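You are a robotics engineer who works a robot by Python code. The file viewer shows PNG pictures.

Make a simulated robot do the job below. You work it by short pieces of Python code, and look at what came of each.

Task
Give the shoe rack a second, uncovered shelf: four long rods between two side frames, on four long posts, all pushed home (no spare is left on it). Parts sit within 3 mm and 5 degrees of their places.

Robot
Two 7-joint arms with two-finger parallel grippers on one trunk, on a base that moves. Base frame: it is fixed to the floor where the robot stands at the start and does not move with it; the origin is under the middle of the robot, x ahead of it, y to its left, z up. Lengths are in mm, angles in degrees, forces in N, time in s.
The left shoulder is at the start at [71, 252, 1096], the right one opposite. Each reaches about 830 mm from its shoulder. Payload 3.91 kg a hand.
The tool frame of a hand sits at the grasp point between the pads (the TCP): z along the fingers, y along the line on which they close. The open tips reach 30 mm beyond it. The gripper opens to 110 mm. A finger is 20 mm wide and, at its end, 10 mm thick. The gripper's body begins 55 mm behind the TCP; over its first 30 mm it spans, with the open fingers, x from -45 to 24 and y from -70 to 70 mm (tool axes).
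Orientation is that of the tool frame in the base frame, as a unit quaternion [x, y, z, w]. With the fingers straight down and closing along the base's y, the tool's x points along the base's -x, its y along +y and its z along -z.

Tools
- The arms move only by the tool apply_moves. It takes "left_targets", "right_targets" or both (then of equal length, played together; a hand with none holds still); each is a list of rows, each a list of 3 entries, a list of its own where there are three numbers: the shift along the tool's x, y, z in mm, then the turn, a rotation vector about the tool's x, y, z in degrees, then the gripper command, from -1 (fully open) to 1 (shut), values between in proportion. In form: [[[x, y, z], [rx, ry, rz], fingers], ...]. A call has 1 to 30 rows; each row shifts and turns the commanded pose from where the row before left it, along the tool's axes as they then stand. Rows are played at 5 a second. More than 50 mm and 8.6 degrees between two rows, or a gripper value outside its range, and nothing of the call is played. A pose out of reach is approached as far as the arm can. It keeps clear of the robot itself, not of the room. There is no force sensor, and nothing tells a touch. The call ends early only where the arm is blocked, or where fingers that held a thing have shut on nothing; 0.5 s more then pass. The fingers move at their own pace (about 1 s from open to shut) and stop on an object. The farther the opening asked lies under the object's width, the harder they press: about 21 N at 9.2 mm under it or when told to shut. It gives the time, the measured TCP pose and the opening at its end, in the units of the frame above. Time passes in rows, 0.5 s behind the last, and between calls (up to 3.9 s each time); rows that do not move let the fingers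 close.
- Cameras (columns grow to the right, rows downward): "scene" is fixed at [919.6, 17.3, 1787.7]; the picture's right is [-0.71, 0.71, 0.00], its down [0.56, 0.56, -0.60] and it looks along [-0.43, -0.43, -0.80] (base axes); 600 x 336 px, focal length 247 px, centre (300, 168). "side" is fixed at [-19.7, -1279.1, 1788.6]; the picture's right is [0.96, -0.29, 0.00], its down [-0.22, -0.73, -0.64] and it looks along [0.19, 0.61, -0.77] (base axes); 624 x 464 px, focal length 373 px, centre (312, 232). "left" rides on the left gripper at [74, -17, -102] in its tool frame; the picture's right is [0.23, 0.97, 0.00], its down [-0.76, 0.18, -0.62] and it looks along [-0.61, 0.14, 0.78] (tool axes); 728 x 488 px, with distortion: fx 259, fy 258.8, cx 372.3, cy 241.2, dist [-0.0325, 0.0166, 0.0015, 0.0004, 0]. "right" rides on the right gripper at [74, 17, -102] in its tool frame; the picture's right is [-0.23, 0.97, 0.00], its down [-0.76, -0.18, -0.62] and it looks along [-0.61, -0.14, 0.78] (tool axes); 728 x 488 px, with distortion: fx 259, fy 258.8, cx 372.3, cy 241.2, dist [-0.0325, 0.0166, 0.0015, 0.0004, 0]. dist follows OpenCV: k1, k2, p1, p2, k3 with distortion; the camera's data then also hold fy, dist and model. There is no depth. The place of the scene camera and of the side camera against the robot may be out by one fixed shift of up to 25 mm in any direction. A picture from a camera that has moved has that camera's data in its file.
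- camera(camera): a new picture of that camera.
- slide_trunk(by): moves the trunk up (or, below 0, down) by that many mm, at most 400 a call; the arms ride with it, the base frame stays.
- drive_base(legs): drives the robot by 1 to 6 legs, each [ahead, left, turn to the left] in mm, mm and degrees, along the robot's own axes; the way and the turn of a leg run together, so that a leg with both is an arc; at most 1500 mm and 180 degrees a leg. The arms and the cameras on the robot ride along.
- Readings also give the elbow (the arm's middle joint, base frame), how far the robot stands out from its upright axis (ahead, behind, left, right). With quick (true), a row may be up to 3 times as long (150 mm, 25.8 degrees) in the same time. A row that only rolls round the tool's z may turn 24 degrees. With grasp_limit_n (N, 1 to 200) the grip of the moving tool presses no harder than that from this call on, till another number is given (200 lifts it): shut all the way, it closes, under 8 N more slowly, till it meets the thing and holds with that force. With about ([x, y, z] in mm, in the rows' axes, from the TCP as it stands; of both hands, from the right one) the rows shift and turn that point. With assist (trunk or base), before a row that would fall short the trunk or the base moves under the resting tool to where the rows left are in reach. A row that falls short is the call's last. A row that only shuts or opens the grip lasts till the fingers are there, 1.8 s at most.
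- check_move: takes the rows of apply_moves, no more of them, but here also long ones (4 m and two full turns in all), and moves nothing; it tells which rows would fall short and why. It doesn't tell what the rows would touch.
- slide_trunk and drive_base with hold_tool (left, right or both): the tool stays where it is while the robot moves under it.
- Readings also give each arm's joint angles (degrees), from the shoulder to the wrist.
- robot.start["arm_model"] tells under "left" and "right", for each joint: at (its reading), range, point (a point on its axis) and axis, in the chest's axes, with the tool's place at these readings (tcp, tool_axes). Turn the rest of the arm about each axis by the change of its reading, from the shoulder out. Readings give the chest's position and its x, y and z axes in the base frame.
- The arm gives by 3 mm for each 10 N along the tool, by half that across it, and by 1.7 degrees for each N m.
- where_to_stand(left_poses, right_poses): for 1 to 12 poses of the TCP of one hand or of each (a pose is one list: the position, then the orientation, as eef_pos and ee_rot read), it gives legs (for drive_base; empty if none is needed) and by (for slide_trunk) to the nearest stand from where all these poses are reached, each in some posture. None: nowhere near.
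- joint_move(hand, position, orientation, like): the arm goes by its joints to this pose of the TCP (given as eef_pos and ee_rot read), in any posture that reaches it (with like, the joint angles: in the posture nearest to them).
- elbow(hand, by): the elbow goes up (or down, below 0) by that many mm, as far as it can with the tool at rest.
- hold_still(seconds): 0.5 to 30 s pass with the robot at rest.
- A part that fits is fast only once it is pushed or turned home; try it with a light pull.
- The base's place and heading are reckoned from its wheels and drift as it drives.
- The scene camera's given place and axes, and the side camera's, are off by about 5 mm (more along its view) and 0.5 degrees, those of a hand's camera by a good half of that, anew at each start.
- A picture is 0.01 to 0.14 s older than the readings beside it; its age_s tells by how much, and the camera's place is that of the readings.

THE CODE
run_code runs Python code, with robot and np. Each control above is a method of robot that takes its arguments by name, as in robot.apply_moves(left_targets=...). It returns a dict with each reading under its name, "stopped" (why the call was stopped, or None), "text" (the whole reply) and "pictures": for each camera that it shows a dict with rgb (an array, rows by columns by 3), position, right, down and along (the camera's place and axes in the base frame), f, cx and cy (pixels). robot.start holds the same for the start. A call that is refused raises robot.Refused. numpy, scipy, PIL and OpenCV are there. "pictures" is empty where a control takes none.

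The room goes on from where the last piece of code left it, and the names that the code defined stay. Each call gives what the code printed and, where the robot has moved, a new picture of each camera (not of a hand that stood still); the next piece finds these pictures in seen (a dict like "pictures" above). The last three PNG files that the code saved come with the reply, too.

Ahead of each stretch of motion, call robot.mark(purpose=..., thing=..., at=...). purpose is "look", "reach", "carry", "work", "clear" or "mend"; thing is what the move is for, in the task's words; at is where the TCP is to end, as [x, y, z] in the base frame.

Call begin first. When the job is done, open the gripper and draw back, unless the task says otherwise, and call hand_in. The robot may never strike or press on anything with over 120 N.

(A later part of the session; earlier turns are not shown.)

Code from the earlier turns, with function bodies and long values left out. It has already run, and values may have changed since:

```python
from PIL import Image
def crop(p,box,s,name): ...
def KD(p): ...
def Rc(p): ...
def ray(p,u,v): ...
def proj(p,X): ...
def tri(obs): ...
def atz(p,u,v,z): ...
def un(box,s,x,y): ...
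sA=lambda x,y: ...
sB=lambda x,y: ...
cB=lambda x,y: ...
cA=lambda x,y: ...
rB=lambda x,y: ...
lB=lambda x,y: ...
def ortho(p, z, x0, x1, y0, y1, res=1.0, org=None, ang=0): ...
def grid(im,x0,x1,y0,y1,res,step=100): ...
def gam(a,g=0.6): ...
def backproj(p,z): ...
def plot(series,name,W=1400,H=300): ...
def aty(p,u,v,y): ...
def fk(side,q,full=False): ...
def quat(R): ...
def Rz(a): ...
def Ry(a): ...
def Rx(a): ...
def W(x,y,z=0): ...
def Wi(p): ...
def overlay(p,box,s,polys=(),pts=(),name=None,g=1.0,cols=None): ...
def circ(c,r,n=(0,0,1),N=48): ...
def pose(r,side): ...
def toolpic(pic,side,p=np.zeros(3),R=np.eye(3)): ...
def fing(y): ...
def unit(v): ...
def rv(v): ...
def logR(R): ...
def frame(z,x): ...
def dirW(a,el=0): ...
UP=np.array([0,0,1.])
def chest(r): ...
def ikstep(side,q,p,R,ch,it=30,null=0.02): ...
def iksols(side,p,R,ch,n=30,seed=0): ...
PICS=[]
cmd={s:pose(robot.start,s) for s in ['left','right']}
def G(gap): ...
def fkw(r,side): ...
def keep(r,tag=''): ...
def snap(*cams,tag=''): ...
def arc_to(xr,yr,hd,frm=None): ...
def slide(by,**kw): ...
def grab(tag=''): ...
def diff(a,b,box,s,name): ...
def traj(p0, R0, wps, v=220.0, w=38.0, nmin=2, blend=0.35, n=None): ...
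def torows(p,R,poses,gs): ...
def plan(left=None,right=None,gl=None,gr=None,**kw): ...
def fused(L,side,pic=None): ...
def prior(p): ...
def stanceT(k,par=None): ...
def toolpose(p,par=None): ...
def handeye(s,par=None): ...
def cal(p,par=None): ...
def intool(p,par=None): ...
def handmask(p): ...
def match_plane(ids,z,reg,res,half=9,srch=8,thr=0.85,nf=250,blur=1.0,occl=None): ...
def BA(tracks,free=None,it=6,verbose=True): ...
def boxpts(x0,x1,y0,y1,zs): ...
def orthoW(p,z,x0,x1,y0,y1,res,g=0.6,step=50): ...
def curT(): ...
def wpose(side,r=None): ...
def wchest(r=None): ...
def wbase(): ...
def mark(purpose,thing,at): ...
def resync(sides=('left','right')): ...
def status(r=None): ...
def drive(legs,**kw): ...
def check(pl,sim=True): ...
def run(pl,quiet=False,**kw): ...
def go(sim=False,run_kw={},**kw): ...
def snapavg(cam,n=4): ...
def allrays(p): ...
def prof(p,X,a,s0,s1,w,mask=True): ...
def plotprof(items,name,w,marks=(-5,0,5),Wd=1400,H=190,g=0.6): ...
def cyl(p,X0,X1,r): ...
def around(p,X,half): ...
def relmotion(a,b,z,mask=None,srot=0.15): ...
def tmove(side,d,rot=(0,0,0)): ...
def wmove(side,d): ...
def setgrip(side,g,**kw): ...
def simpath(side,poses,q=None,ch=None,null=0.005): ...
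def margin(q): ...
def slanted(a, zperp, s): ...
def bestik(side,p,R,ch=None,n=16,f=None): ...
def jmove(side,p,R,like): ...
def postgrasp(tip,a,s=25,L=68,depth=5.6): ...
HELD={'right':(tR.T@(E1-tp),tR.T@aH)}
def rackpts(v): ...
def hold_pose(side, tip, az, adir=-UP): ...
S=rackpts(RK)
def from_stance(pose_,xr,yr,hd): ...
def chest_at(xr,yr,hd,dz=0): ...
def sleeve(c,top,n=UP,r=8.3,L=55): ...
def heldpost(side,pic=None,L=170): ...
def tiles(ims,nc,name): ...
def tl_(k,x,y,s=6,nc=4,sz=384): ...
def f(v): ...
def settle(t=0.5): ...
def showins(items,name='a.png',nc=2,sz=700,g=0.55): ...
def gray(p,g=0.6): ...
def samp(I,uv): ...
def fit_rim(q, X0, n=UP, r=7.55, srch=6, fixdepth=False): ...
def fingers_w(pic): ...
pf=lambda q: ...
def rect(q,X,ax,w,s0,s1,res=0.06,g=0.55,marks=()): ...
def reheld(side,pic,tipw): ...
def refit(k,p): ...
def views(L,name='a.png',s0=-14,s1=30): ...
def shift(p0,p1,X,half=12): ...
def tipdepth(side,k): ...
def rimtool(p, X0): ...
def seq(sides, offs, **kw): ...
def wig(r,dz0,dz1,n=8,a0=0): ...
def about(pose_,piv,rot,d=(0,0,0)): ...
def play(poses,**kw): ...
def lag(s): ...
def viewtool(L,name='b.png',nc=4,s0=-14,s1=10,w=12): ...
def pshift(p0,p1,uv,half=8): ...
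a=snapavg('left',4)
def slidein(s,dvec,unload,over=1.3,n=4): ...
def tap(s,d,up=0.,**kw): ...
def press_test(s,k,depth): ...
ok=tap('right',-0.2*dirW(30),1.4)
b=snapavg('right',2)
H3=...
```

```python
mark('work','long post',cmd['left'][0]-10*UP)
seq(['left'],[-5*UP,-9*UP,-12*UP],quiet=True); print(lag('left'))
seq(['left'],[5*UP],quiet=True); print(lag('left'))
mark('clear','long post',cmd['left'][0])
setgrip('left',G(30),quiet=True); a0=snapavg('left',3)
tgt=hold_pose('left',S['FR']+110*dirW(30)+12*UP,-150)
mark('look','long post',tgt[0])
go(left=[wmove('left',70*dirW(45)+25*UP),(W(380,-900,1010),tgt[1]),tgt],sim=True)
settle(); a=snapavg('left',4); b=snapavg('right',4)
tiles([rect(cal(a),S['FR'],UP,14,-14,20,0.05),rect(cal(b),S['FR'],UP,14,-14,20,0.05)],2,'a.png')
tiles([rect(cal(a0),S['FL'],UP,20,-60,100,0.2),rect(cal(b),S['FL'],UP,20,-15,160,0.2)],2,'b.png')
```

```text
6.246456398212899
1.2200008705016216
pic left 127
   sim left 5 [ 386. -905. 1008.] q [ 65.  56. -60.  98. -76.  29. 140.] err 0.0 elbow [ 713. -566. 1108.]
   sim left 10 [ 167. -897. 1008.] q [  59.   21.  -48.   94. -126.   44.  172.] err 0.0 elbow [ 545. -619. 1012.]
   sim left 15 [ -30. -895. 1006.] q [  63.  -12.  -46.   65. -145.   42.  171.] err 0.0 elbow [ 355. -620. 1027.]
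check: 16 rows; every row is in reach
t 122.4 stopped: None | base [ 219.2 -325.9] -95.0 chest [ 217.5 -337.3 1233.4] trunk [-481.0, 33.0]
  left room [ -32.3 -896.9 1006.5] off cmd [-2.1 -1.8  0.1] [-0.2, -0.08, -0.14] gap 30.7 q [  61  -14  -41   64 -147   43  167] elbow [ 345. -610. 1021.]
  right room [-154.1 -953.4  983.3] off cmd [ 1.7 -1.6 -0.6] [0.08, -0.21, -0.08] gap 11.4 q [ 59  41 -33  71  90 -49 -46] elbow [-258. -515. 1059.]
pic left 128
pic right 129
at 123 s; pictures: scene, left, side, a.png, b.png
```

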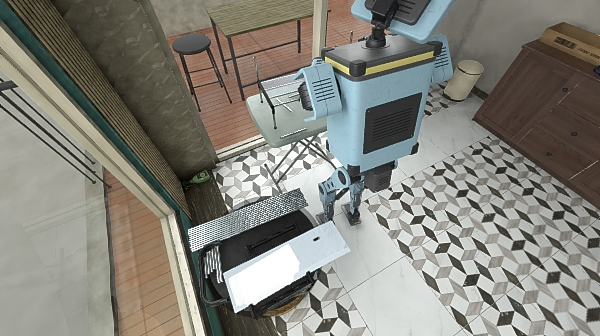

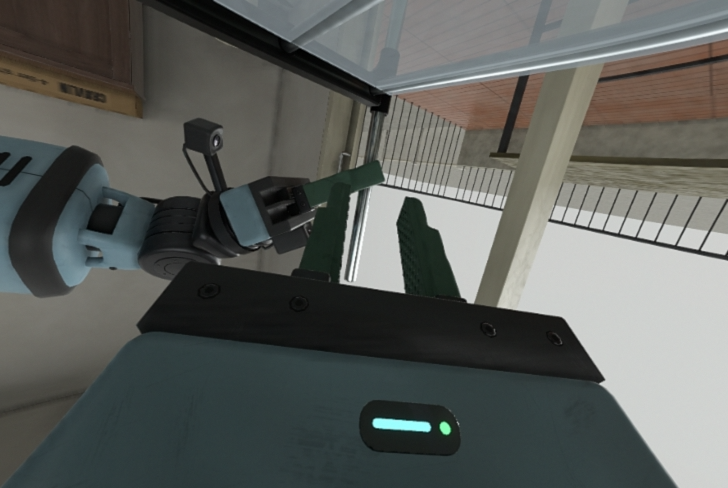

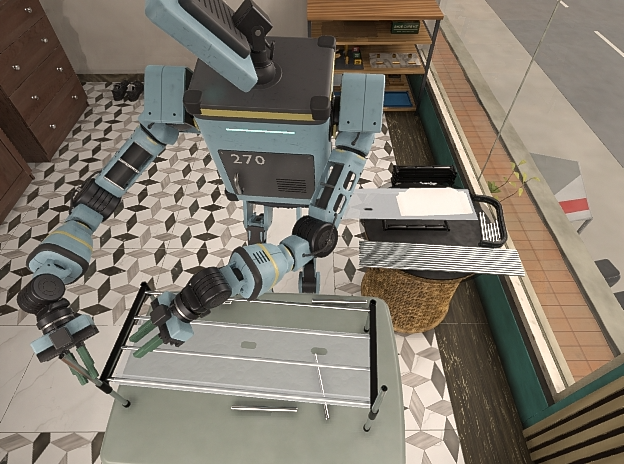

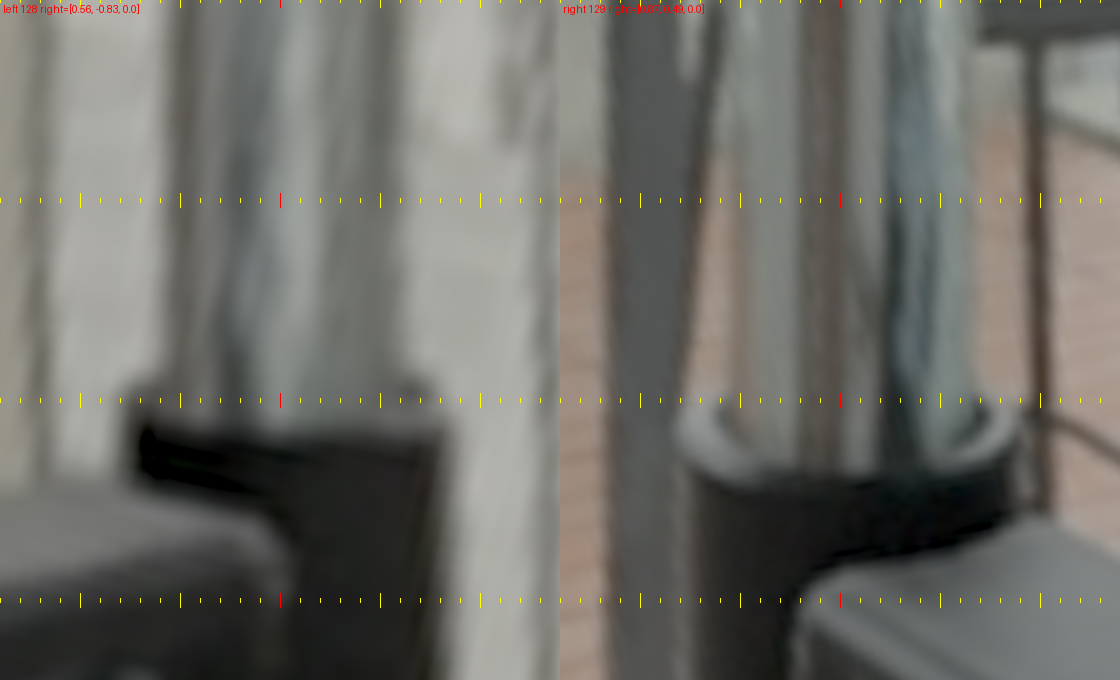

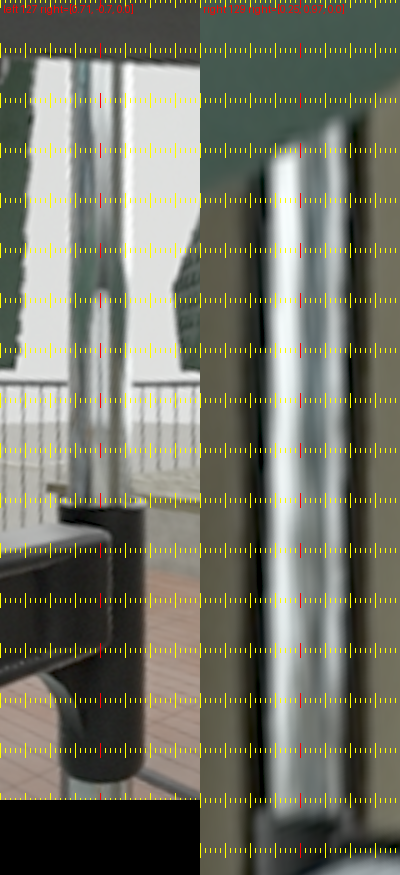

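```python
mark('work','long post',cmd['right'][0]-25*UP)
H3=[b]+press_test('right','FR',25.5)
viewtool(H3,s0=-6,s1=32,nc=5,w=10)
```

```text
pic right 130
4.05378892205556
pic right 131
0.6 [0.1, -0.2, -0.18] [0.08, 0.28] 963.1
pic right 132
-0.5 [0.11, -0.19, -0.2] [-0.1, 1.43] 963.2
pic right 133
-0.3 [0.12, -0.17, -0.22] [-0.12, 2.51] 964.6
at 128 s; pictures: scene, right, side, b.png
```

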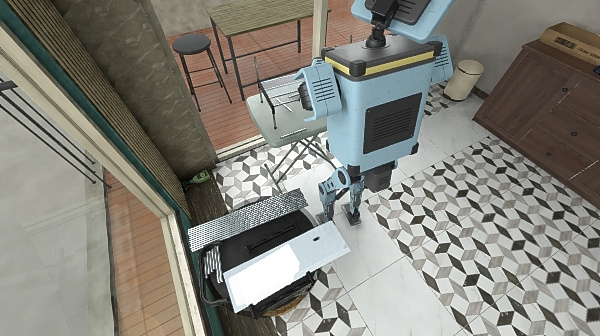

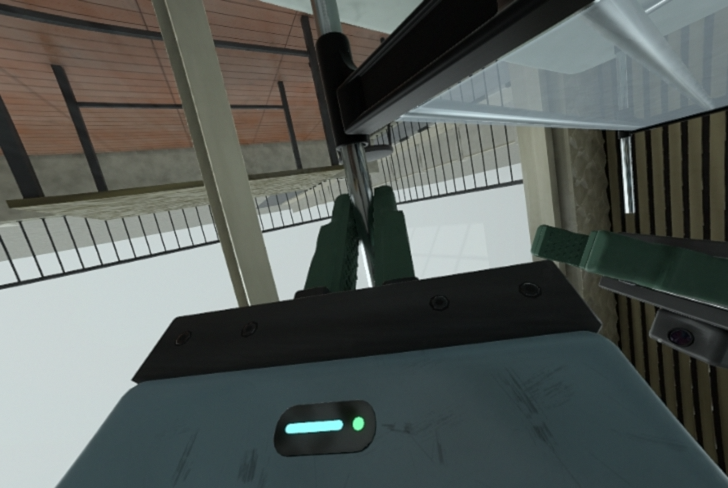

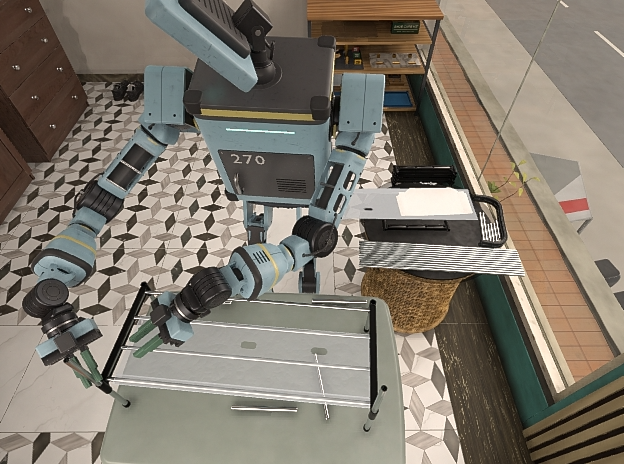

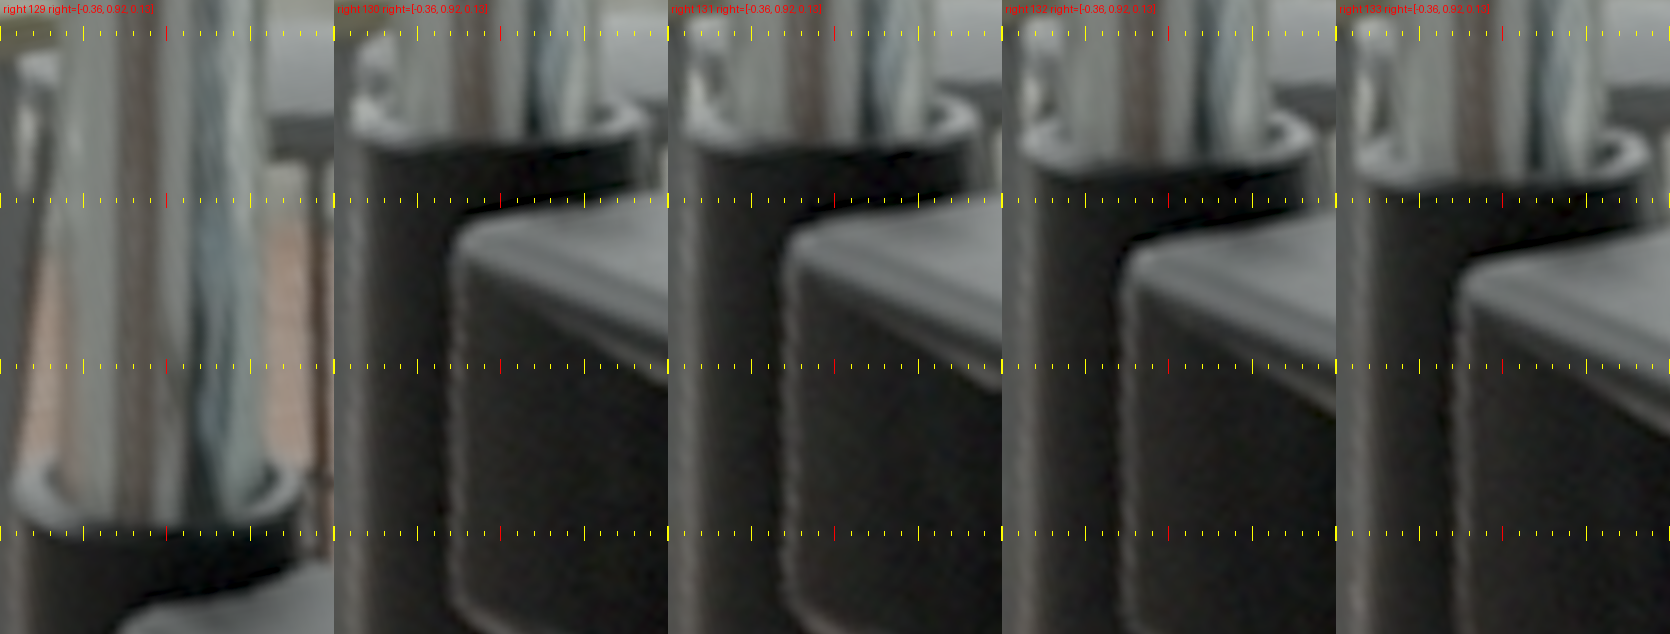

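```python
import json,glob
fs=sorted(glob.glob('pics/*_side.png')); print(len(fs),fs[-3:]); print(open(fs[-1].replace('.png','.json')).read()[:400])
ref={'rgb':PICS[39]['rgb']}
for f_ in fs:
    q={'rgb':np.array(Image.open(f_).convert('RGB'))}
    print(f_[5:9],[pshift(ref,q,uv,h) for uv,h in [((144,285),6),((162,312),5),((127,404),6),((373,302),5),((366,330),4),((366,428),4),((249,344),7)]])
```

```text
0.136}
000_ [[-0.04, -0.3], [-0.16, -0.02], [-0.12, -0.1], [-0.18, -0.02], [-0.2, -0.13], [-0.1, -0.2], [-0.12, -0.08]]
001_ [[-0.03, -0.3], [-0.16, -0.02], [-0.11, -0.12], [-0.17, -0.03], [-0.17, -0.11], [-0.1, -0.21], [-0.15, -0.1]]
005_ [[-0.01, -0.31], [-0.18, -0.03], [-0.12, -0.13], [-0.16, -0.02], [-0.18, -0.1], [-0.1, -0.2], [-0.13, -0.08]]
007_ [[-0.02, -0.26], [-0.08, 0.02], [-0.1, -0.02], [-0.07, 0.05], [-0.06, 0.01], [-0.02, -0.24], [-0.1, -0.03]]
010_ [[-0.02, -0.25], [-0.1, 0.05], [-0.09, -0.04], [-0.09, 0.06], [-0.04, 0.01], [-0.05, -0.24], [-0.08, -0.07]]
013_ [[-0.02, -0.26], [-0.12, 0.03], [-0.1, -0.05], [-0.07, 0.05], [-0.03, -0.0], [-0.02, -0.24], [-0.07, -0.03]]
019_ [[-0.02, -0.27], [-0.11, 0.04], [-0.11, -0.04], [-0.08, 0.06], [-0.03, 0.0], [-0.01, -0.22], [-0.09, -0.06]]
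031_ [[-0.04, -0.27], [-0.12, 0.03], [-0.11, -0.03], [-0.07, 0.05], [-0.04, 0.01], [-0.03, -0.25], [-0.08, -0.07]]
041_ [[-0.04, -0.27], [-0.09, 0.04], [-0.1, -0.04], [-0.09, 0.05], [-0.03, -0.02], [-0.02, -0.22], [-0.12, -0.02]]
047_ [[-0.04, -0.27], [-0.11, 0.04], [-0.11, -0.03], [-0.08, 0.05], [-0.03, 0.02], [-0.0, -0.24], [-0.09, -0.06]]
052_ [[-0.04, -0.27], [-0.1, 0.05], [-0.15, -0.05], [-0.08, 0.06], [-0.05, 0.02], [-0.05, -0.16], [-0.11, -0.06]]
054_ [[-0.02, -0.28], [-0.11, 0.05], [-0.13, -0.07], [-0.08, 0.05], [-0.04, 0.02], [-0.05, -0.16], [-0.11, -0.04]]
062_ [[-0.06, -0.28], [-0.11, 0.04], [-0.1, -0.06], [-0.07, 0.05], [-0.02, 0.01], [-0.04, -0.23], [-0.08, -0.04]]
067_ [[-0.03, -0.3], [-0.1, 0.04], [-0.11, -0.05], [-0.08, 0.06], [-0.04, 0.02], [-0.01, -0.23], [-0.05, -0.05]]
079_ [[-0.04, -0.27], [-0.12, 0.06], [-0.1, -0.06], [-0.08, 0.07], [-0.04, -0.0], [-0.01, -0.25], [-0.06, -0.04]]
091_ [[-0.05, -0.29], [-0.12, 0.04], [-0.11, -0.06], [-0.08, 0.06], [-0.02, 0.0], [-0.01, -0.23], [-0.09, -0.05]]
095_ [[-0.02, -0.3], [-0.13, 0.03], [-0.12, -0.03], [-0.07, 0.04], [-0.03, -0.01], [-0.02, -0.23], [-0.07, -0.05]]
098_ [[-0.04, -0.24], [-0.1, 0.04], [-0.11, -0.03], [-0.08, 0.06], [-0.03, 0.03], [-0.02, -0.23], [-0.09, -0.06]]
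114_ [[0.03, -0.14], [0.02, -0.02], [0.02, 0.02], [-7.71, -3.66], [1.72, -0.36], [0.03, -0.07], [-0.05, 0.03]]
115_ [[0.01, -0.15], [0.0, -0.01], [-0.0, 0.03], [-7.69, -3.69], [1.71, -0.33], [0.05, -0.07], [-0.07, 0.02]]
116_ [[0.02, -0.17], [0.02, -0.0], [0.02, 0.03], [-7.68, -3.65], [1.74, -0.37], [0.04, -0.07], [-0.06, 0.01]]
117_ [[0.03, -0.16], [0.0, -0.02], [-0.0, 0.02], [-7.67, -3.67], [1.73, -0.36], [0.03, -0.07], [-0.01, 0.03]]
127_ [[0.02, -0.14], [0.01, -0.01], [0.01, 0.0], [0.01, 0.12], [-0.06, -0.02], [0.03, -0.07], [-0.05, 0.02]]
128_ [[0.02, -0.13], [0.03, 0.0], [-0.0, 0.02], [0.01, 0.12], [-0.07, 0.0], [0.02, -0.06], [-0.06, 0.0]]
129_ [[0.02, -0.14], [0.03, -0.01], [-0.01, 0.01], [-0.0, 0.12], [-0.08, 0.0], [0.03, -0.08], [-0.07, 0.0]]
139_ [[0.02, -0.13], [0.0, -0.01], [0.0, 0.01], [-0.0, 0.13], [-0.06, 0.0], [0.01, -0.07], [-0.08, 0.02]]
146_ [[-0.14, 0.02], [-0.06, 0.17], [-0.02, 0.0], [-0.01, 0.13], [-0.12, 0.15], [0.04, -0.09], [-0.3, 0.55]]
156_ [[0.02, -0.14], [-0.05, 0.17], [-0.0, -0.02], [0.02, 0.13], [-0.11, 0.12], [0.02, -0.08], [-0.31, 0.47]]
170_ [[0.01, -0.14], [-0.04, 0.17], [-0.0, -0.02], [0.01, 0.15], [-0.13, 0.13], [-0.02, -0.02], [-0.32, 0.52]]
189_ [[0.03, -0.13], [-0.03, 0.19], [-0.04, -0.02], [0.03, 0.15], [-0.13, 0.12], [-0.01, -0.03], [-0.33, 0.5]]
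199_ [[-0.11, -0.0], [-0.06, 0.27], [0.01, -0.01], [-0.03, 0.13], [-0.18, 0.09], [0.02, -0.05], [-0.37, 0.66]]
209_ [[-0.06, -0.15], [-0.06, 0.23], [-0.04, -0.01], [-0.07, 0.16], [-0.17, 0.2], [-0.02, -0.05], [-0.4, 0.58]]
224_ [[-0.11, -0.12], [-0.07, 0.24], [0.01, -0.01], [-0.12, 0.08], [-0.18, 0.17], [-0.01, -0.08], [-0.41, 0.61]]
232_ [[-0.08, -0.13], [-0.06, 0.25], [0.02, -0.01], [-0.11, 0.5], [-0.19, 0.25], [0.02, -0.07], [-0.47, 0.87]]
238_ [[-0.09, -0.13], [-0.04, 0.25], [0.01, -0.01], [-0.12, 0.51], [-0.18, 0.25], [-0.01, -0.09], [-0.49, 0.85]]
239_ [[-0.09, -0.12], [-0.05, 0.22], [0.01, -0.0], [-0.09, 0.53], [-0.18, 0.25], [0.02, -0.08], [-0.49, 0.87]]
240_ [[-0.1, -0.12], [-0.05, 0.22], [-0.01, 0.01], [-0.09, 0.5], [-0.17, 0.23], [0.01, -0.09], [-0.49, 0.87]]
241_ [[-0.1, -0.13], [-0.04, 0.22], [0.01, 0.01], [-0.11, 0.52], [-0.18, 0.24], [0.01, -0.07], [-0.47, 0.86]]
242_ [[-0.09, -0.12], [-0.04, 0.22], [0.01, -0.01], [-0.1, 0.51], [-0.18, 0.23], [0.02, -0.07], [-0.47, 0.84]]
251_ [[-0.01, -0.12], [-0.06, 0.22], [-0.01, 0.03], [0.02, 0.14], [-0.14, 0.14], [0.02, -0.08], [-0.31, 0.58]]
258_ [[-0.07, -0.08], [-0.07, 0.22], [0.01, -0.0], [-0.1, 0.29], [-0.11, 0.21], [0.02, -0.07], [-0.37, 0.7]]
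268_ [[-0.02, -0.12], [-0.04, 0.24], [0.02, 0.03], [-0.04, 0.36], [-0.09, 0.21], [0.03, -0.08], [-0.35, 0.72]]
269_ [[-0.02, -0.11], [-0.06, 0.24], [0.02, 0.03], [-0.05, 0.35], [-0.07, 0.22], [0.02, -0.06], [-0.35, 0.72]]
270_ [[-0.03, -0.12], [-0.03, 0.23], [0.01, 0.01], [-0.05, 0.35], [-0.08, 0.22], [0.03, -0.07], [-0.33, 0.72]]
271_ [[-0.03, -0.12], [-0.03, 0.25], [0.0, -0.0], [-0.04, 0.35], [-0.09, 0.21], [0.02, -0.08], [-0.3, 0.72]]
272_ [[-0.04, -0.11], [-0.05, 0.25], [0.03, 0.03], [-0.05, 0.37], [-0.08, 0.22], [0.02, -0.06], [-0.31, 0.72]]
278_ [[-0.01, -0.16], [-0.06, 0.28], [0.03, 0.0], [-0.04, 0.31], [-0.17, 0.17], [0.01, -0.06], [-0.32, 0.67]]
284_ [[-0.23, -0.2], [-0.07, 0.26], [-0.0, -0.02], [-0.3, 1.11], [-0.3, 0.39], [0.04, -0.14], [-1.02, 1.18]]
294_ [[-0.03, -0.08], [-0.05, 0.26], [-0.02, -0.04], [0.01, 0.13], [-0.13, 0.17], [-0.0, -0.02], [-0.38, 0.56]]
312_ [[-0.17, -0.1], [-0.07, 0.27], [-0.03, -0.03], [-0.14, 0.32], [-0.21, 0.25], [-0.01, -0.01], [-0.55, 0.66]]
321_ [[-0.05, -0.06], [-0.03, 0.24], [0.02, 0.01], [-0.01, 0.13], [-0.14, 0.1], [-0.02, -0.05], [-0.37, 0.54]]
338_ [[-0.16, 0.14], [-0.08, 0.21], [0.02, -0.02], [-0.07, 0.17], [-0.12, 0.2], [-0.01, -0.07], [-0.43, 0.62]]
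351_ [[0.07, -0.21], [-0.03, 0.24], [0.02, -0.02], [-0.06, 0.15], [-0.16, 0.12], [0.03, -0.05], [-0.38, 0.54]]
352_ [[0.07, -0.21], [-0.01, 0.24], [0.02, -0.02], [-0.05, 0.14], [-0.16, 0.16], [0.01, -0.05], [-0.38, 0.52]]
353_ [[0.07, -0.2], [-0.02, 0.23], [0.0, -0.02], [-0.06, 0.15], [-0.18, 0.13], [0.03, -0.07], [-0.42, 0.55]]
354_ [[0.07, -0.2], [-0.03, 0.24], [0.03, -0.03], [-0.04, 0.16], [-0.17, 0.15], [0.02, -0.07], [-0.39, 0.55]]
355_ [[0.09, -0.2], [-0.01, 0.25], [0.0, -0.03], [-0.05, 0.14], [-0.16, 0.15], [0.02, -0.05], [-0.39, 0.52]]
356_ [[0.07, -0.2], [-0.03, 0.25], [0.01, -0.02], [-0.03, 0.16], [-0.15, 0.13], [0.02, -0.06], [-0.37, 0.51]]
357_ [[0.07, -0.19], [-0.05, 0.24], [0.0, -0.03], [-0.04, 0.15], [-0.15, 0.15], [0.0, -0.05], [-0.39, 0.53]]
376_ [[-0.04, 0.18], [-0.07, 0.25], [-0.03, -0.0], [0.04, -0.12], [-0.11, 0.1], [-0.01, -0.02], [-0.45, 0.59]]
393_ [[0.07, -0.48], [-0.0, 0.17], [0.0, -0.02], [-0.11, 0.14], [-0.23, 0.15], [0.02, -0.08], [-0.66, 0.34]]
402_ [[-0.01, -0.09], [-0.06, 0.26], [-0.01, 0.0], [-0.1, 0.1], [-0.23, 0.15], [-0.0, 0.01], [-0.56, 0.62]]
406_ [[-0.15, 0.02], [-0.06, 0.29], [-0.0, 0.01], [-0.12, 0.13], [-0.22, 0.14], [0.03, -0.05], [-0.59, 0.66]]
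410_ [[-0.21, 0.11], [-0.08, 0.28], [0.01, 0.03], [-0.16, 0.06], [-0.24, 0.15], [0.0, -0.05], [-0.6, 0.71]]
414_ [[-0.09, 0.01], [-0.05, 0.3], [0.01, 0.03], [-0.03, 0.13], [-0.2, 0.11], [0.03, -0.04], [-0.45, 0.69]]
424_ [[-0.15, 0.05], [-0.08, 0.24], [0.01, 0.02], [-0.04, 0.09], [-0.24, 0.13], [-0.0, -0.03], [-0.47, 0.72]]
428_ [[-0.13, 0.01], [-0.05, 0.29], [0.01, 0.03], [-0.1, 0.11], [-0.24, 0.13], [0.02, -0.06], [-0.52, 0.75]]
438_ [[-0.19, 0.07], [-0.08, 0.24], [-0.0, 0.0], [-0.1, 0.08], [-0.23, 0.15], [0.01, -0.06], [-0.54, 0.72]]
442_ [[-0.04, -0.06], [-0.04, 0.27], [-0.01, 0.02], [0.06, 0.09], [-0.17, 0.12], [0.01, -0.06], [-0.4, 0.54]]
446_ [[-0.12, 0.06], [-0.08, 0.28], [0.01, 0.02], [0.11, 0.04], [-0.11, 0.09], [0.0, -0.04], [-0.4, 0.72]]
464_ [[-0.08, -0.08], [4.51, -1.2], [0.0, -0.05], [-0.06, 0.12], [-0.18, 0.22], [0.01, -0.02], [-0.68, 0.62]]
481_ [[-0.06, -0.07], [4.54, -1.1], [0.02, -0.08], [-0.08, 0.09], [-0.24, 0.2], [0.01, -0.06], [-0.76, 0.68]]
at 128 s; pictures: none, as the robot has not moved
```

```python
import inspect
status()
```

```text
t 128.2 stopped: None | base [ 219.2 -325.9] -95.0 chest [ 217.1 -336.8 1233.7] trunk [-481.0, 33.0]
  left room [ -32.4 -896.8 1006.6] off cmd [-2.2 -1.7  0.2] [-0.15, -0.18, -0.08] gap 30.7 q [  61  -14  -41   64 -147   43  167] elbow [ 344. -612. 1021.]
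  right room [-155.3 -953.   964.6] off cmd [ 0.5 -1.1 -0.3] [0.12, -0.17, -0.22] gap 11.4 q [ 58  40 -33  69  91 -48 -49] elbow [-254. -516. 1048.]
at 128 s; pictures: none, as the robot has not moved
```

```python
a,b,c,d=snap('scene','side','left','right')
from PIL import Image
Image.fromarray(b['rgb']).resize((1248,928),Image.LANCZOS).save('side.png')
Image.fromarray(np.vstack([c['rgb'],d['rgb']])).save('hands.png')
Image.fromarray(a['rgb']).resize((1200,672),Image.LANCZOS).save('scene.png')
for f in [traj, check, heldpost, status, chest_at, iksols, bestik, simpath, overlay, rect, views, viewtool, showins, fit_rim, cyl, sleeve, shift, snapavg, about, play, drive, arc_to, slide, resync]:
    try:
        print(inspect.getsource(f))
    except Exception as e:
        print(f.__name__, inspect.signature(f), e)
print(HELD, {k:Wi(v) for k,v in S.items()})
```

```text
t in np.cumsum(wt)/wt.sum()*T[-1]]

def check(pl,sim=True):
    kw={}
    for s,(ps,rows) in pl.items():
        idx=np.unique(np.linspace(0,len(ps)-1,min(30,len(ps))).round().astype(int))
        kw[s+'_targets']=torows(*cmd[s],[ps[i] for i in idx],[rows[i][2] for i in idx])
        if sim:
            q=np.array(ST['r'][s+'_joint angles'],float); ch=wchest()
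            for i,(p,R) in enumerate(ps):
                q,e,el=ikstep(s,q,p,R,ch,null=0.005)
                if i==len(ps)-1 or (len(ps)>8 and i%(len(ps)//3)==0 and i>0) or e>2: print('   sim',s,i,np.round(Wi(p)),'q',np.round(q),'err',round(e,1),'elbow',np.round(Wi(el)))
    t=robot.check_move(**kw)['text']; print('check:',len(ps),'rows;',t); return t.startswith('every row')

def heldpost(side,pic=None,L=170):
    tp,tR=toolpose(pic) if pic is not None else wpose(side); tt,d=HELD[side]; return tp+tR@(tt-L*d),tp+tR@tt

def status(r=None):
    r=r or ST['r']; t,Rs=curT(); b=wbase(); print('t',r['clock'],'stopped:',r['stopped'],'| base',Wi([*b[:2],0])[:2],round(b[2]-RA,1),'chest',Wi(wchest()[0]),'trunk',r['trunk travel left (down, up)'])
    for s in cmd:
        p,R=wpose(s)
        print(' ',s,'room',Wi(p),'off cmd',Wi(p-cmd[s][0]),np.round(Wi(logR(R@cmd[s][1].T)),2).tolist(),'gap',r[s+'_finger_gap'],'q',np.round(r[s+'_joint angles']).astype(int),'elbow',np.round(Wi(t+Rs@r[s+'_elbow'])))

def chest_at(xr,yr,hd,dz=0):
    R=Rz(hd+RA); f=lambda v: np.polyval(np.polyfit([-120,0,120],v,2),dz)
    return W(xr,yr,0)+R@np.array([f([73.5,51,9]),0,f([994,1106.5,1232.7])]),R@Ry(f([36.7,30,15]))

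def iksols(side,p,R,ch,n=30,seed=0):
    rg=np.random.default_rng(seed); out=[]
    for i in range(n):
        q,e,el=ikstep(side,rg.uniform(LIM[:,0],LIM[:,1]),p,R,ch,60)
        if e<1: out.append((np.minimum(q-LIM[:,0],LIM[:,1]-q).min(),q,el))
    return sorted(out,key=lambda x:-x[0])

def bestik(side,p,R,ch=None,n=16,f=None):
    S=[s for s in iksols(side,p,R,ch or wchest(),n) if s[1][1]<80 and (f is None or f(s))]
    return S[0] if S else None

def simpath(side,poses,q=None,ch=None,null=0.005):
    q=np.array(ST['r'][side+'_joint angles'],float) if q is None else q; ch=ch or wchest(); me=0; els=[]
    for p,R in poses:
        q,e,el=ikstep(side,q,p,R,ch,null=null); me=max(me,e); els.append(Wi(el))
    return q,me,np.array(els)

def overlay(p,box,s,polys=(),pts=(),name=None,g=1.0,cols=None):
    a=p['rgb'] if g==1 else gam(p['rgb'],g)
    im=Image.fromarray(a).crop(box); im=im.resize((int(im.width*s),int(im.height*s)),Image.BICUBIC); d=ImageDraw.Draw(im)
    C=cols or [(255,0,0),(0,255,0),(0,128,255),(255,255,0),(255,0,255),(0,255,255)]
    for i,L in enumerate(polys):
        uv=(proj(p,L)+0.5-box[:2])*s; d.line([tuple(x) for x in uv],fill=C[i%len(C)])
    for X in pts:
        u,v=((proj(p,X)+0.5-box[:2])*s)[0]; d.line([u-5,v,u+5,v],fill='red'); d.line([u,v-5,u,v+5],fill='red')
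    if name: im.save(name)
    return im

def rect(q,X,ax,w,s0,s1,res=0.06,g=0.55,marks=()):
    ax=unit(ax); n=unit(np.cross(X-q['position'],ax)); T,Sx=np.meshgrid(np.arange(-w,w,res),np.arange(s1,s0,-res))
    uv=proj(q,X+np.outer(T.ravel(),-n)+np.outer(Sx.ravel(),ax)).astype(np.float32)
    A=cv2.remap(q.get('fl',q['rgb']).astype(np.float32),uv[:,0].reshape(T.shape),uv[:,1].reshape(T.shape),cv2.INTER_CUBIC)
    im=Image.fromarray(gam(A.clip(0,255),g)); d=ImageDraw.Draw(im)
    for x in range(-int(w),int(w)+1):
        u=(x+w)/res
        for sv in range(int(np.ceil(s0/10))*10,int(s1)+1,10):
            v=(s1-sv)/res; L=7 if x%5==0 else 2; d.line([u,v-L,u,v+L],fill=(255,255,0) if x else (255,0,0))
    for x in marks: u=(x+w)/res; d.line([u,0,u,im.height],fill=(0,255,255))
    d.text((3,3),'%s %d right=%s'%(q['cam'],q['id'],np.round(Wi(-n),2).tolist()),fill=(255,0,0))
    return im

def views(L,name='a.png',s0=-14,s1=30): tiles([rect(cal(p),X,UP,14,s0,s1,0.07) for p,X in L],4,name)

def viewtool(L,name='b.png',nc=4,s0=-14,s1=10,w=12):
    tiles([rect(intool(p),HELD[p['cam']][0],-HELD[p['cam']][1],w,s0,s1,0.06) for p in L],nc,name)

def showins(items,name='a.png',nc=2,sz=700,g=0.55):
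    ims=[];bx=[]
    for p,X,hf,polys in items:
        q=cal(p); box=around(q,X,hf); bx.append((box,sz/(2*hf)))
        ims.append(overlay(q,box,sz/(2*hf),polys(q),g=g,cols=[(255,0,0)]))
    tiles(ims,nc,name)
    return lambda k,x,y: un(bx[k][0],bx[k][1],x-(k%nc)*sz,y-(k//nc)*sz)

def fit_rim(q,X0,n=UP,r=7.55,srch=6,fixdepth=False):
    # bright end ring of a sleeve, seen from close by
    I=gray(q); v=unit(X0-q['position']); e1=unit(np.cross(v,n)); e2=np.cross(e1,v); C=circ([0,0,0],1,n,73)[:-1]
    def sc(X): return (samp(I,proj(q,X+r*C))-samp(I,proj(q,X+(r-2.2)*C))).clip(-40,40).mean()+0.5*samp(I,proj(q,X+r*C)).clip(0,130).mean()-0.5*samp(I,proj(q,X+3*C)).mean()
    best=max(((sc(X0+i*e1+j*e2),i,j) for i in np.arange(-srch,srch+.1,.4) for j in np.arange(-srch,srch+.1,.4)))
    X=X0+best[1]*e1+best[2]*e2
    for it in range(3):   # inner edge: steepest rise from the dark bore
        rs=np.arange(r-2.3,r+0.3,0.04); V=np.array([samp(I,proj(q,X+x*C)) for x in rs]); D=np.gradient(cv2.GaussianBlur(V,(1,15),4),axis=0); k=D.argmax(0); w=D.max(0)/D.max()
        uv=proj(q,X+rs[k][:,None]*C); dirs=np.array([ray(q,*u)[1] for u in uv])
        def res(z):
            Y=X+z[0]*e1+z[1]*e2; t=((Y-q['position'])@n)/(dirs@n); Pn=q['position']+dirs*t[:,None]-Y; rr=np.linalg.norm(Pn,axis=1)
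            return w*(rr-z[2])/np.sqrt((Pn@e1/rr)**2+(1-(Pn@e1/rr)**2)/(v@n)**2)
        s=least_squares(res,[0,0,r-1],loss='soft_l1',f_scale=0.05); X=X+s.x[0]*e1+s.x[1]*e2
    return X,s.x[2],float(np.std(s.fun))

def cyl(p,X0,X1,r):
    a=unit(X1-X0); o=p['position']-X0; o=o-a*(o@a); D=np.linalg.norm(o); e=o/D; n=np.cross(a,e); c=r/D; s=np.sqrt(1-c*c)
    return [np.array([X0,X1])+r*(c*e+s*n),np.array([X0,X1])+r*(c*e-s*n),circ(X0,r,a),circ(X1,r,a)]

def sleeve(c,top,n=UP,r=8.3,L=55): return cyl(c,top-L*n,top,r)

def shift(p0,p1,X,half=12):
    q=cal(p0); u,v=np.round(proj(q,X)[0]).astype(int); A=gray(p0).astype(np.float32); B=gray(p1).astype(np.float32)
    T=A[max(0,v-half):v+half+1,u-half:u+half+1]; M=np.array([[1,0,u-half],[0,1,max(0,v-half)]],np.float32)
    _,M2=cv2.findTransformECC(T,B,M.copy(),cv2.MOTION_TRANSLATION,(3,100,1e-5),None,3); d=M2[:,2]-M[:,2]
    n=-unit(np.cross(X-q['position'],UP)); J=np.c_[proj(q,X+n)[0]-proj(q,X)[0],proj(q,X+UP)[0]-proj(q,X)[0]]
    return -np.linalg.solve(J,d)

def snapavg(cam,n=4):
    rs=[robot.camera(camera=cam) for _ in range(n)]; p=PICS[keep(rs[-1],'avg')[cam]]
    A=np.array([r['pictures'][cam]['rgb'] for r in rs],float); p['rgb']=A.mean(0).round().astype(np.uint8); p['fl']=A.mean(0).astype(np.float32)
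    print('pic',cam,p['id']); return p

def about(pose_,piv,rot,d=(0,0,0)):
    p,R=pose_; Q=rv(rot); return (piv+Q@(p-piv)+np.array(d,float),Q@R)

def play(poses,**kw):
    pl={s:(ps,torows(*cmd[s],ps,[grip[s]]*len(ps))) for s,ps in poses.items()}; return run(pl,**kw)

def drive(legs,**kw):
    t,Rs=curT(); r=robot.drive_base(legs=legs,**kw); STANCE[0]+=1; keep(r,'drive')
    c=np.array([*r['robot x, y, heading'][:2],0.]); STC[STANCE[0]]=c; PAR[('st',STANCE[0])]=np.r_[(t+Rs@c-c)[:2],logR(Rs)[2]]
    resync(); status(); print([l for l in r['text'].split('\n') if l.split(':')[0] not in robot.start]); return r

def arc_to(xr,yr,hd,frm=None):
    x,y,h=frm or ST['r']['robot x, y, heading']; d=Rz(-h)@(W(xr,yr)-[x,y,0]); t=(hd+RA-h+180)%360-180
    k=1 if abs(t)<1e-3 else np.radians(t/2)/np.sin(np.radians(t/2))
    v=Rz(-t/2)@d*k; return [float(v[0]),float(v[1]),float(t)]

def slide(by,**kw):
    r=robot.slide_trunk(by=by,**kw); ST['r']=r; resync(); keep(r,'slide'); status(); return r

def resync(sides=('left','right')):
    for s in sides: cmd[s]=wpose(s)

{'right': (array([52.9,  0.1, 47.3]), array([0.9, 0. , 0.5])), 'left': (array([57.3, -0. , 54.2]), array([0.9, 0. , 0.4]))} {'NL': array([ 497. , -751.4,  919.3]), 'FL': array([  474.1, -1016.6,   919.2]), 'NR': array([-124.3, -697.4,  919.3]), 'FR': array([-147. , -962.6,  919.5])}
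at 128 s; pictures: side.png, hands.png, scene.png
```

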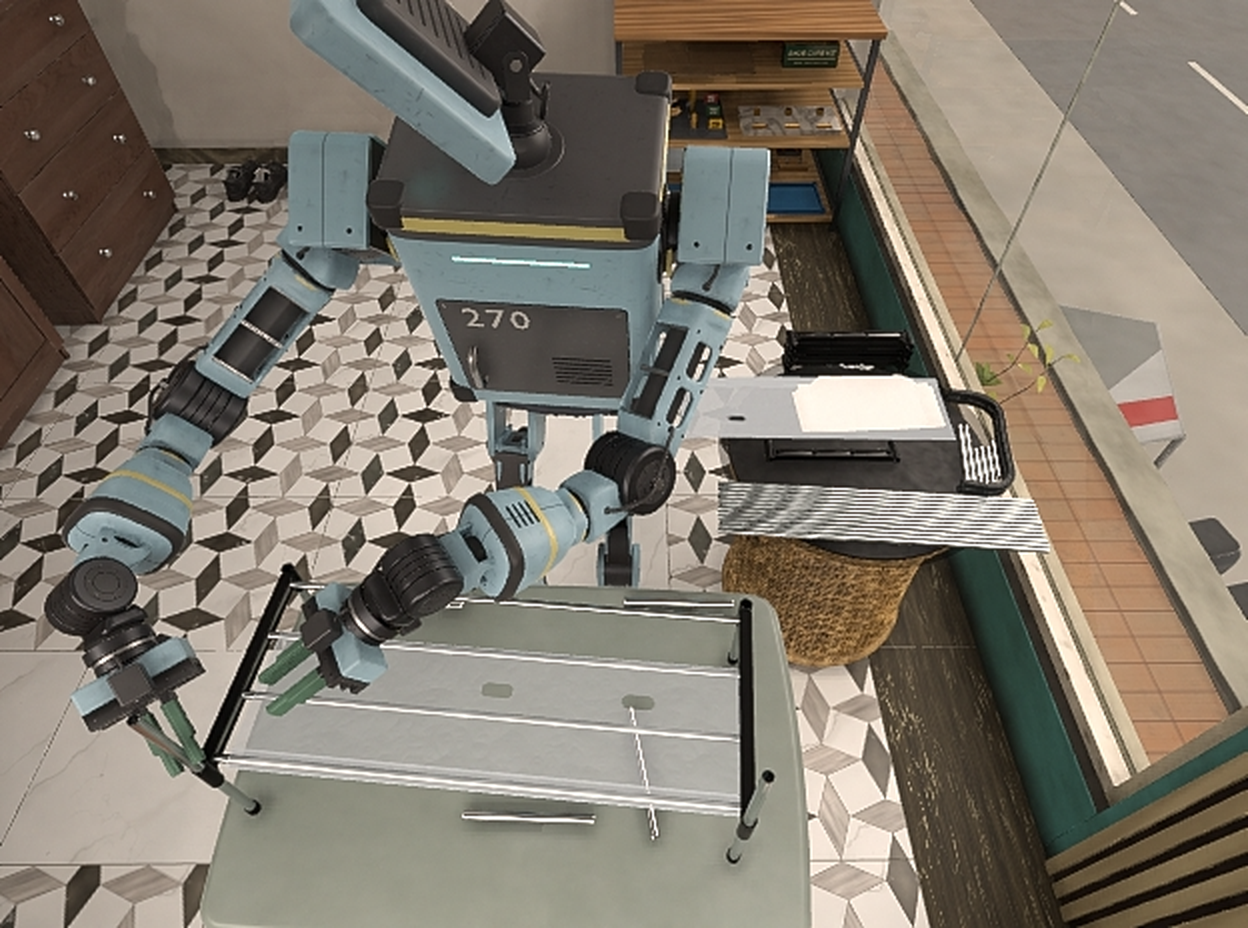

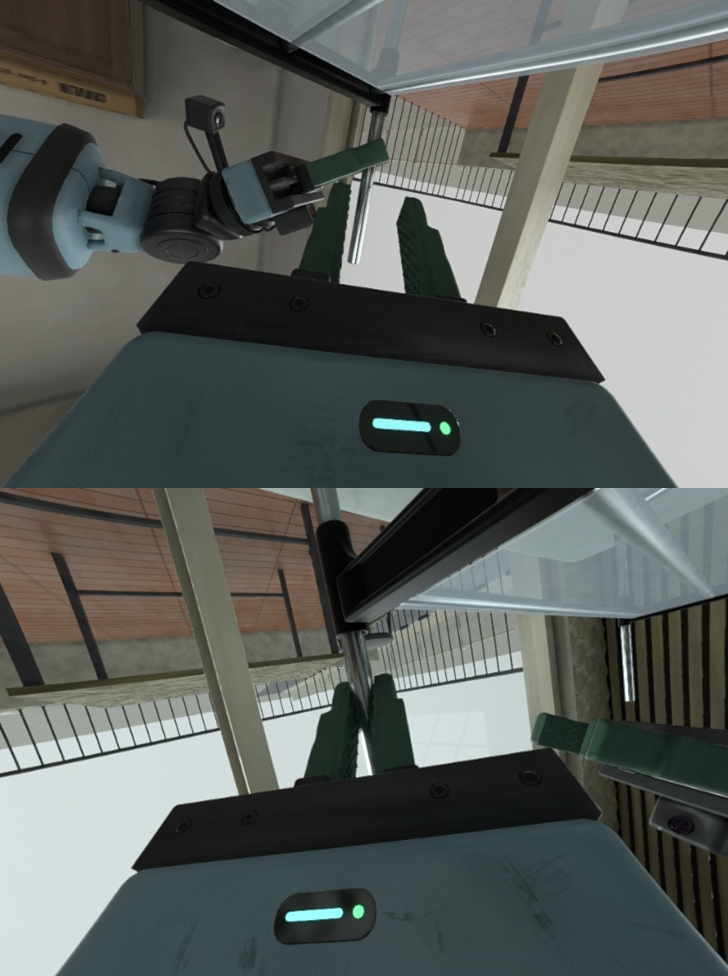

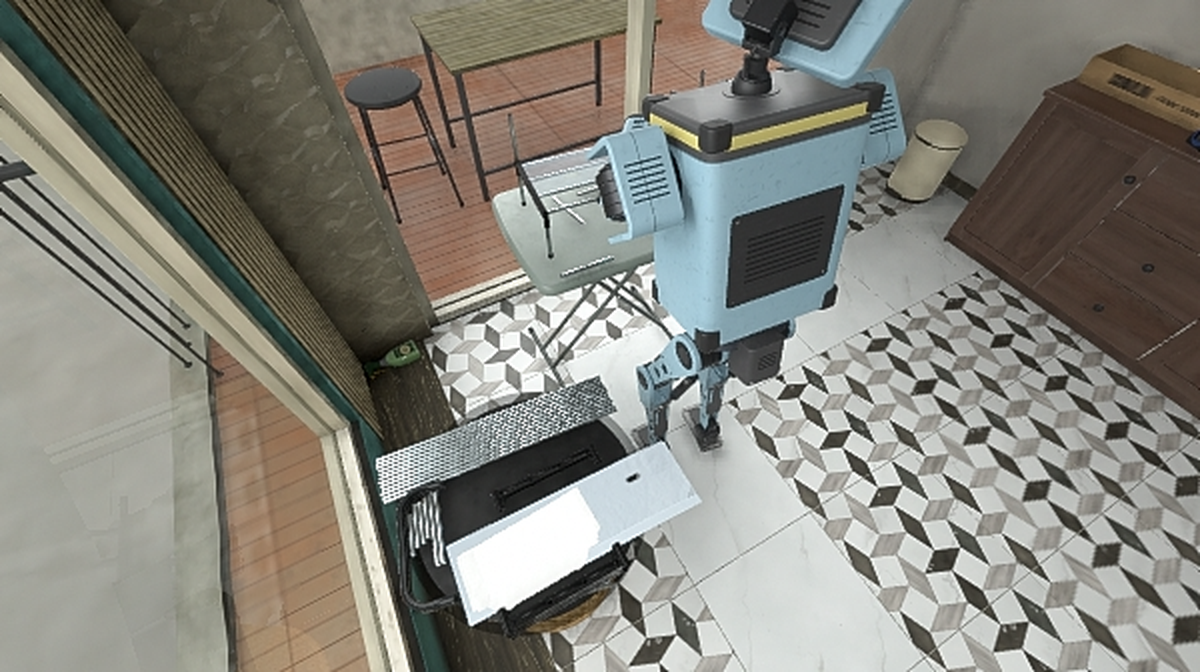

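```python
p,R=cmd['right']; az=np.degrees(np.arctan2(*Wi(R[:,2])[1::-1])); print('az',az)
t1,t0=heldpost('right'); print(Wi(t1),Wi(t0))
top=S['FR']+145.3*UP
Rh=frame(dirW(az),-UP); ph=top-Rh@np.array([10,0,8.])
mark('work','long post',ph)
seq(['right'],[-3*UP,-4.5*UP],quiet=True); print(lag('right'))
setgrip('right',G(34),quiet=True)
l0=snapavg('left',3)
go(right=[(ph+8*UP,Rh)],sim=True)
setgrip('right',1,quiet=True)
l1=snapavg('left',3); r1=snap('right')
tiles([overlay(cal(l1),(250,120,500,370),2.8,cyl(cal(l1),S['FR'],top,6.2),g=0.7),overlay(cal(r1),(250,100,500,350),2.8,cyl(cal(r1),S['FR'],top,6.2),g=0.7)],2,'a.png')
```

```text
az -52.00000000000001
[-146.8 -964.7 1065.2] [-146.3 -964.3  895.2]
2.4125325697402786
pic left 138
   sim right 4 [-152. -956. 1083.] q [ 51.  35. -14.  74. 111. -43. -67.] err 0.0 elbow [-236. -505. 1023.]
check: 5 rows; every row is in reach
t 130.8 stopped: None | base [ 219.2 -325.9] -95.0 chest [ 217.1 -336.8 1233.7] trunk [-481.0, 33.0]
  left room [ -32.5 -896.6 1006.2] off cmd [-2.2 -1.5 -0.2] [-0.13, -0.07, -0.08] gap 30.7 q [  61  -14  -41   64 -147   43  167] elbow [ 346. -609. 1024.]
  right room [-151.1 -957.3 1082.4] off cmd [ 0.9 -1.1 -0.4] [0.18, -0.21, 0.03] gap 34.1 q [ 52  35 -14  74 111 -43 -67] elbow [-240. -507. 1027.]
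pic left 139
pics [('right', 140)]
at 132 s; pictures: scene, right, side, a.png
```

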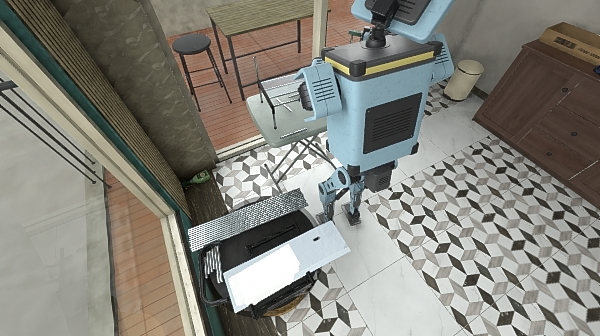

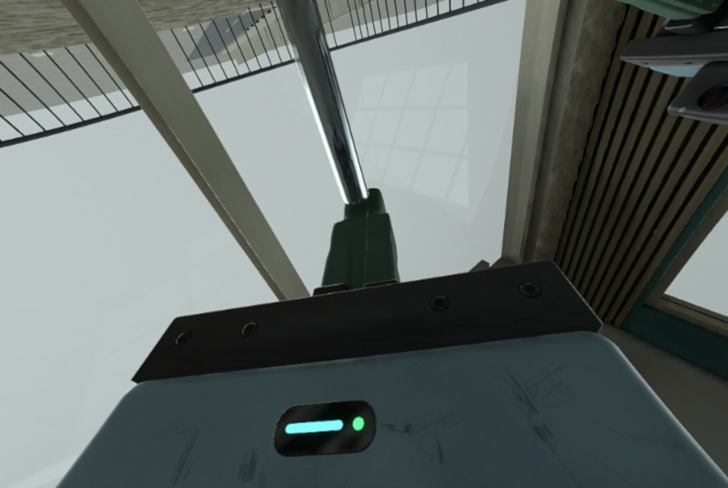

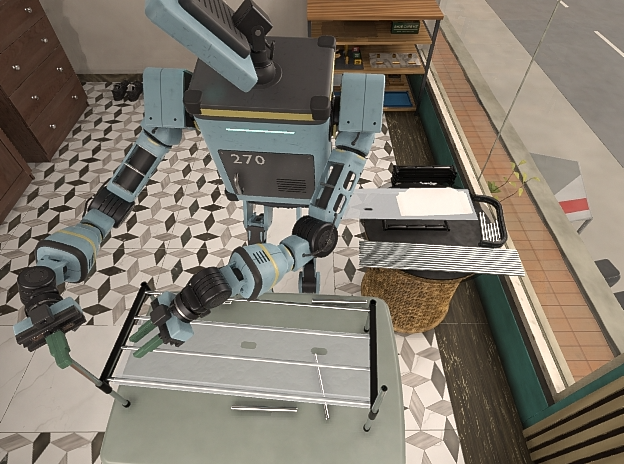

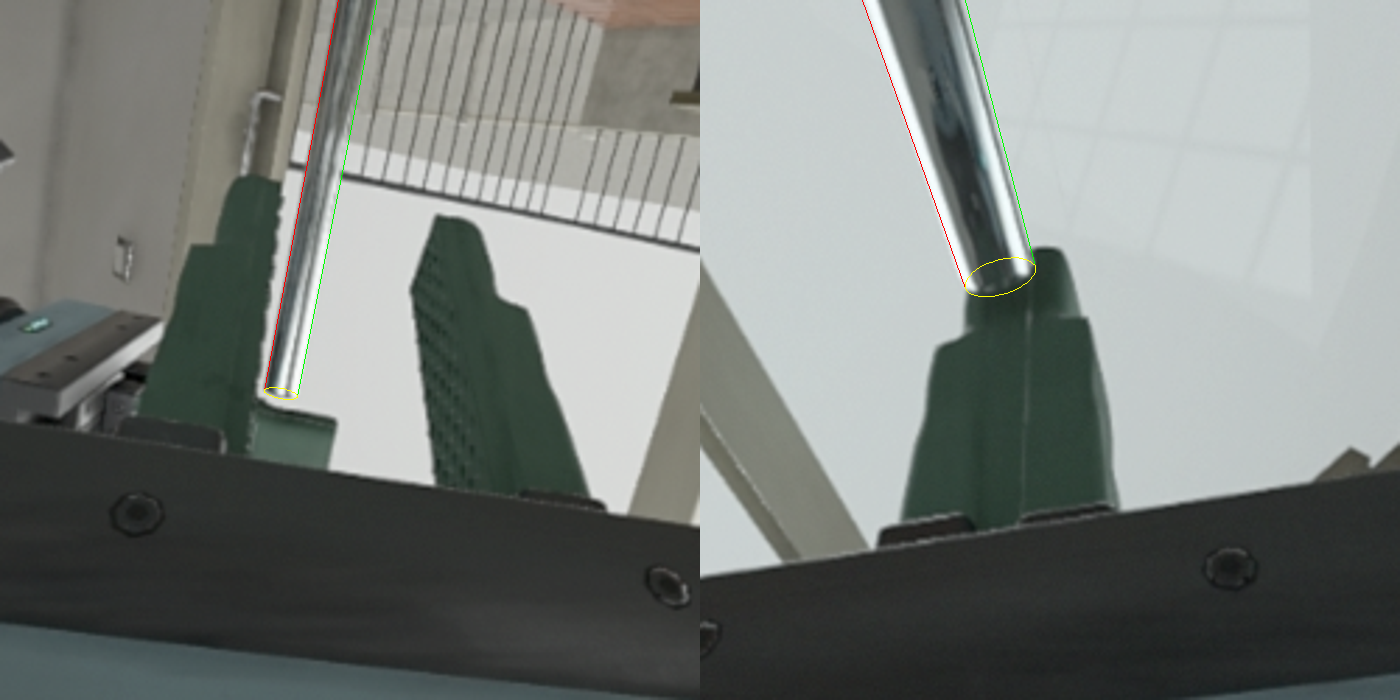

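```python
def rep(tag):
    l=snapavg('left',3)
    q=cal(l)
    print(tag,'lag',round(lag('right'),1),'rot',np.round(Wi(logR(wpose('right')[1]@cmd['right'][1].T)),2),'sleeve',np.round(shift(l1,l,S['FR']-12*UP,9),2),'z',round(wpose('right')[0][2],1))
    return l
seq(['right'],[-5*UP,-9*UP,-12*UP],quiet=True); l2=rep('a')
d=11.5-lag('right')
seq(['right'],[-d/2*UP,-d*UP],quiet=True); l3=rep('b')
settle(0.5); l4=rep('c')
seq(['right'],[8*UP,16*UP],quiet=True); l5=rep('d')
tiles([rect(cal(p),S['FR'],UP,20,-30,170,0.2) for p in (l1,l2,l3,l4,l5)],5,'a.png')
```

```text
pic left 141
a lag 3.8 rot [-0.2 -0.2  0.1] sleeve [-0.   0.5] z 1074.6
pic left 142
b lag 11.1 rot [-0.8 -0.6 -0.1] sleeve [-0.7 -0.4] z 1074.2
pic left 143
c lag 10.9 rot [-0.8 -0.5  0. ] sleeve [-0.6 -0.9] z 1074.0
pic left 144
d lag -0.9 rot [ 0.1 -0.1 -0. ] sleeve [0.2 1.1] z 1078.2
at 135 s; pictures: scene, right, side, a.png
```

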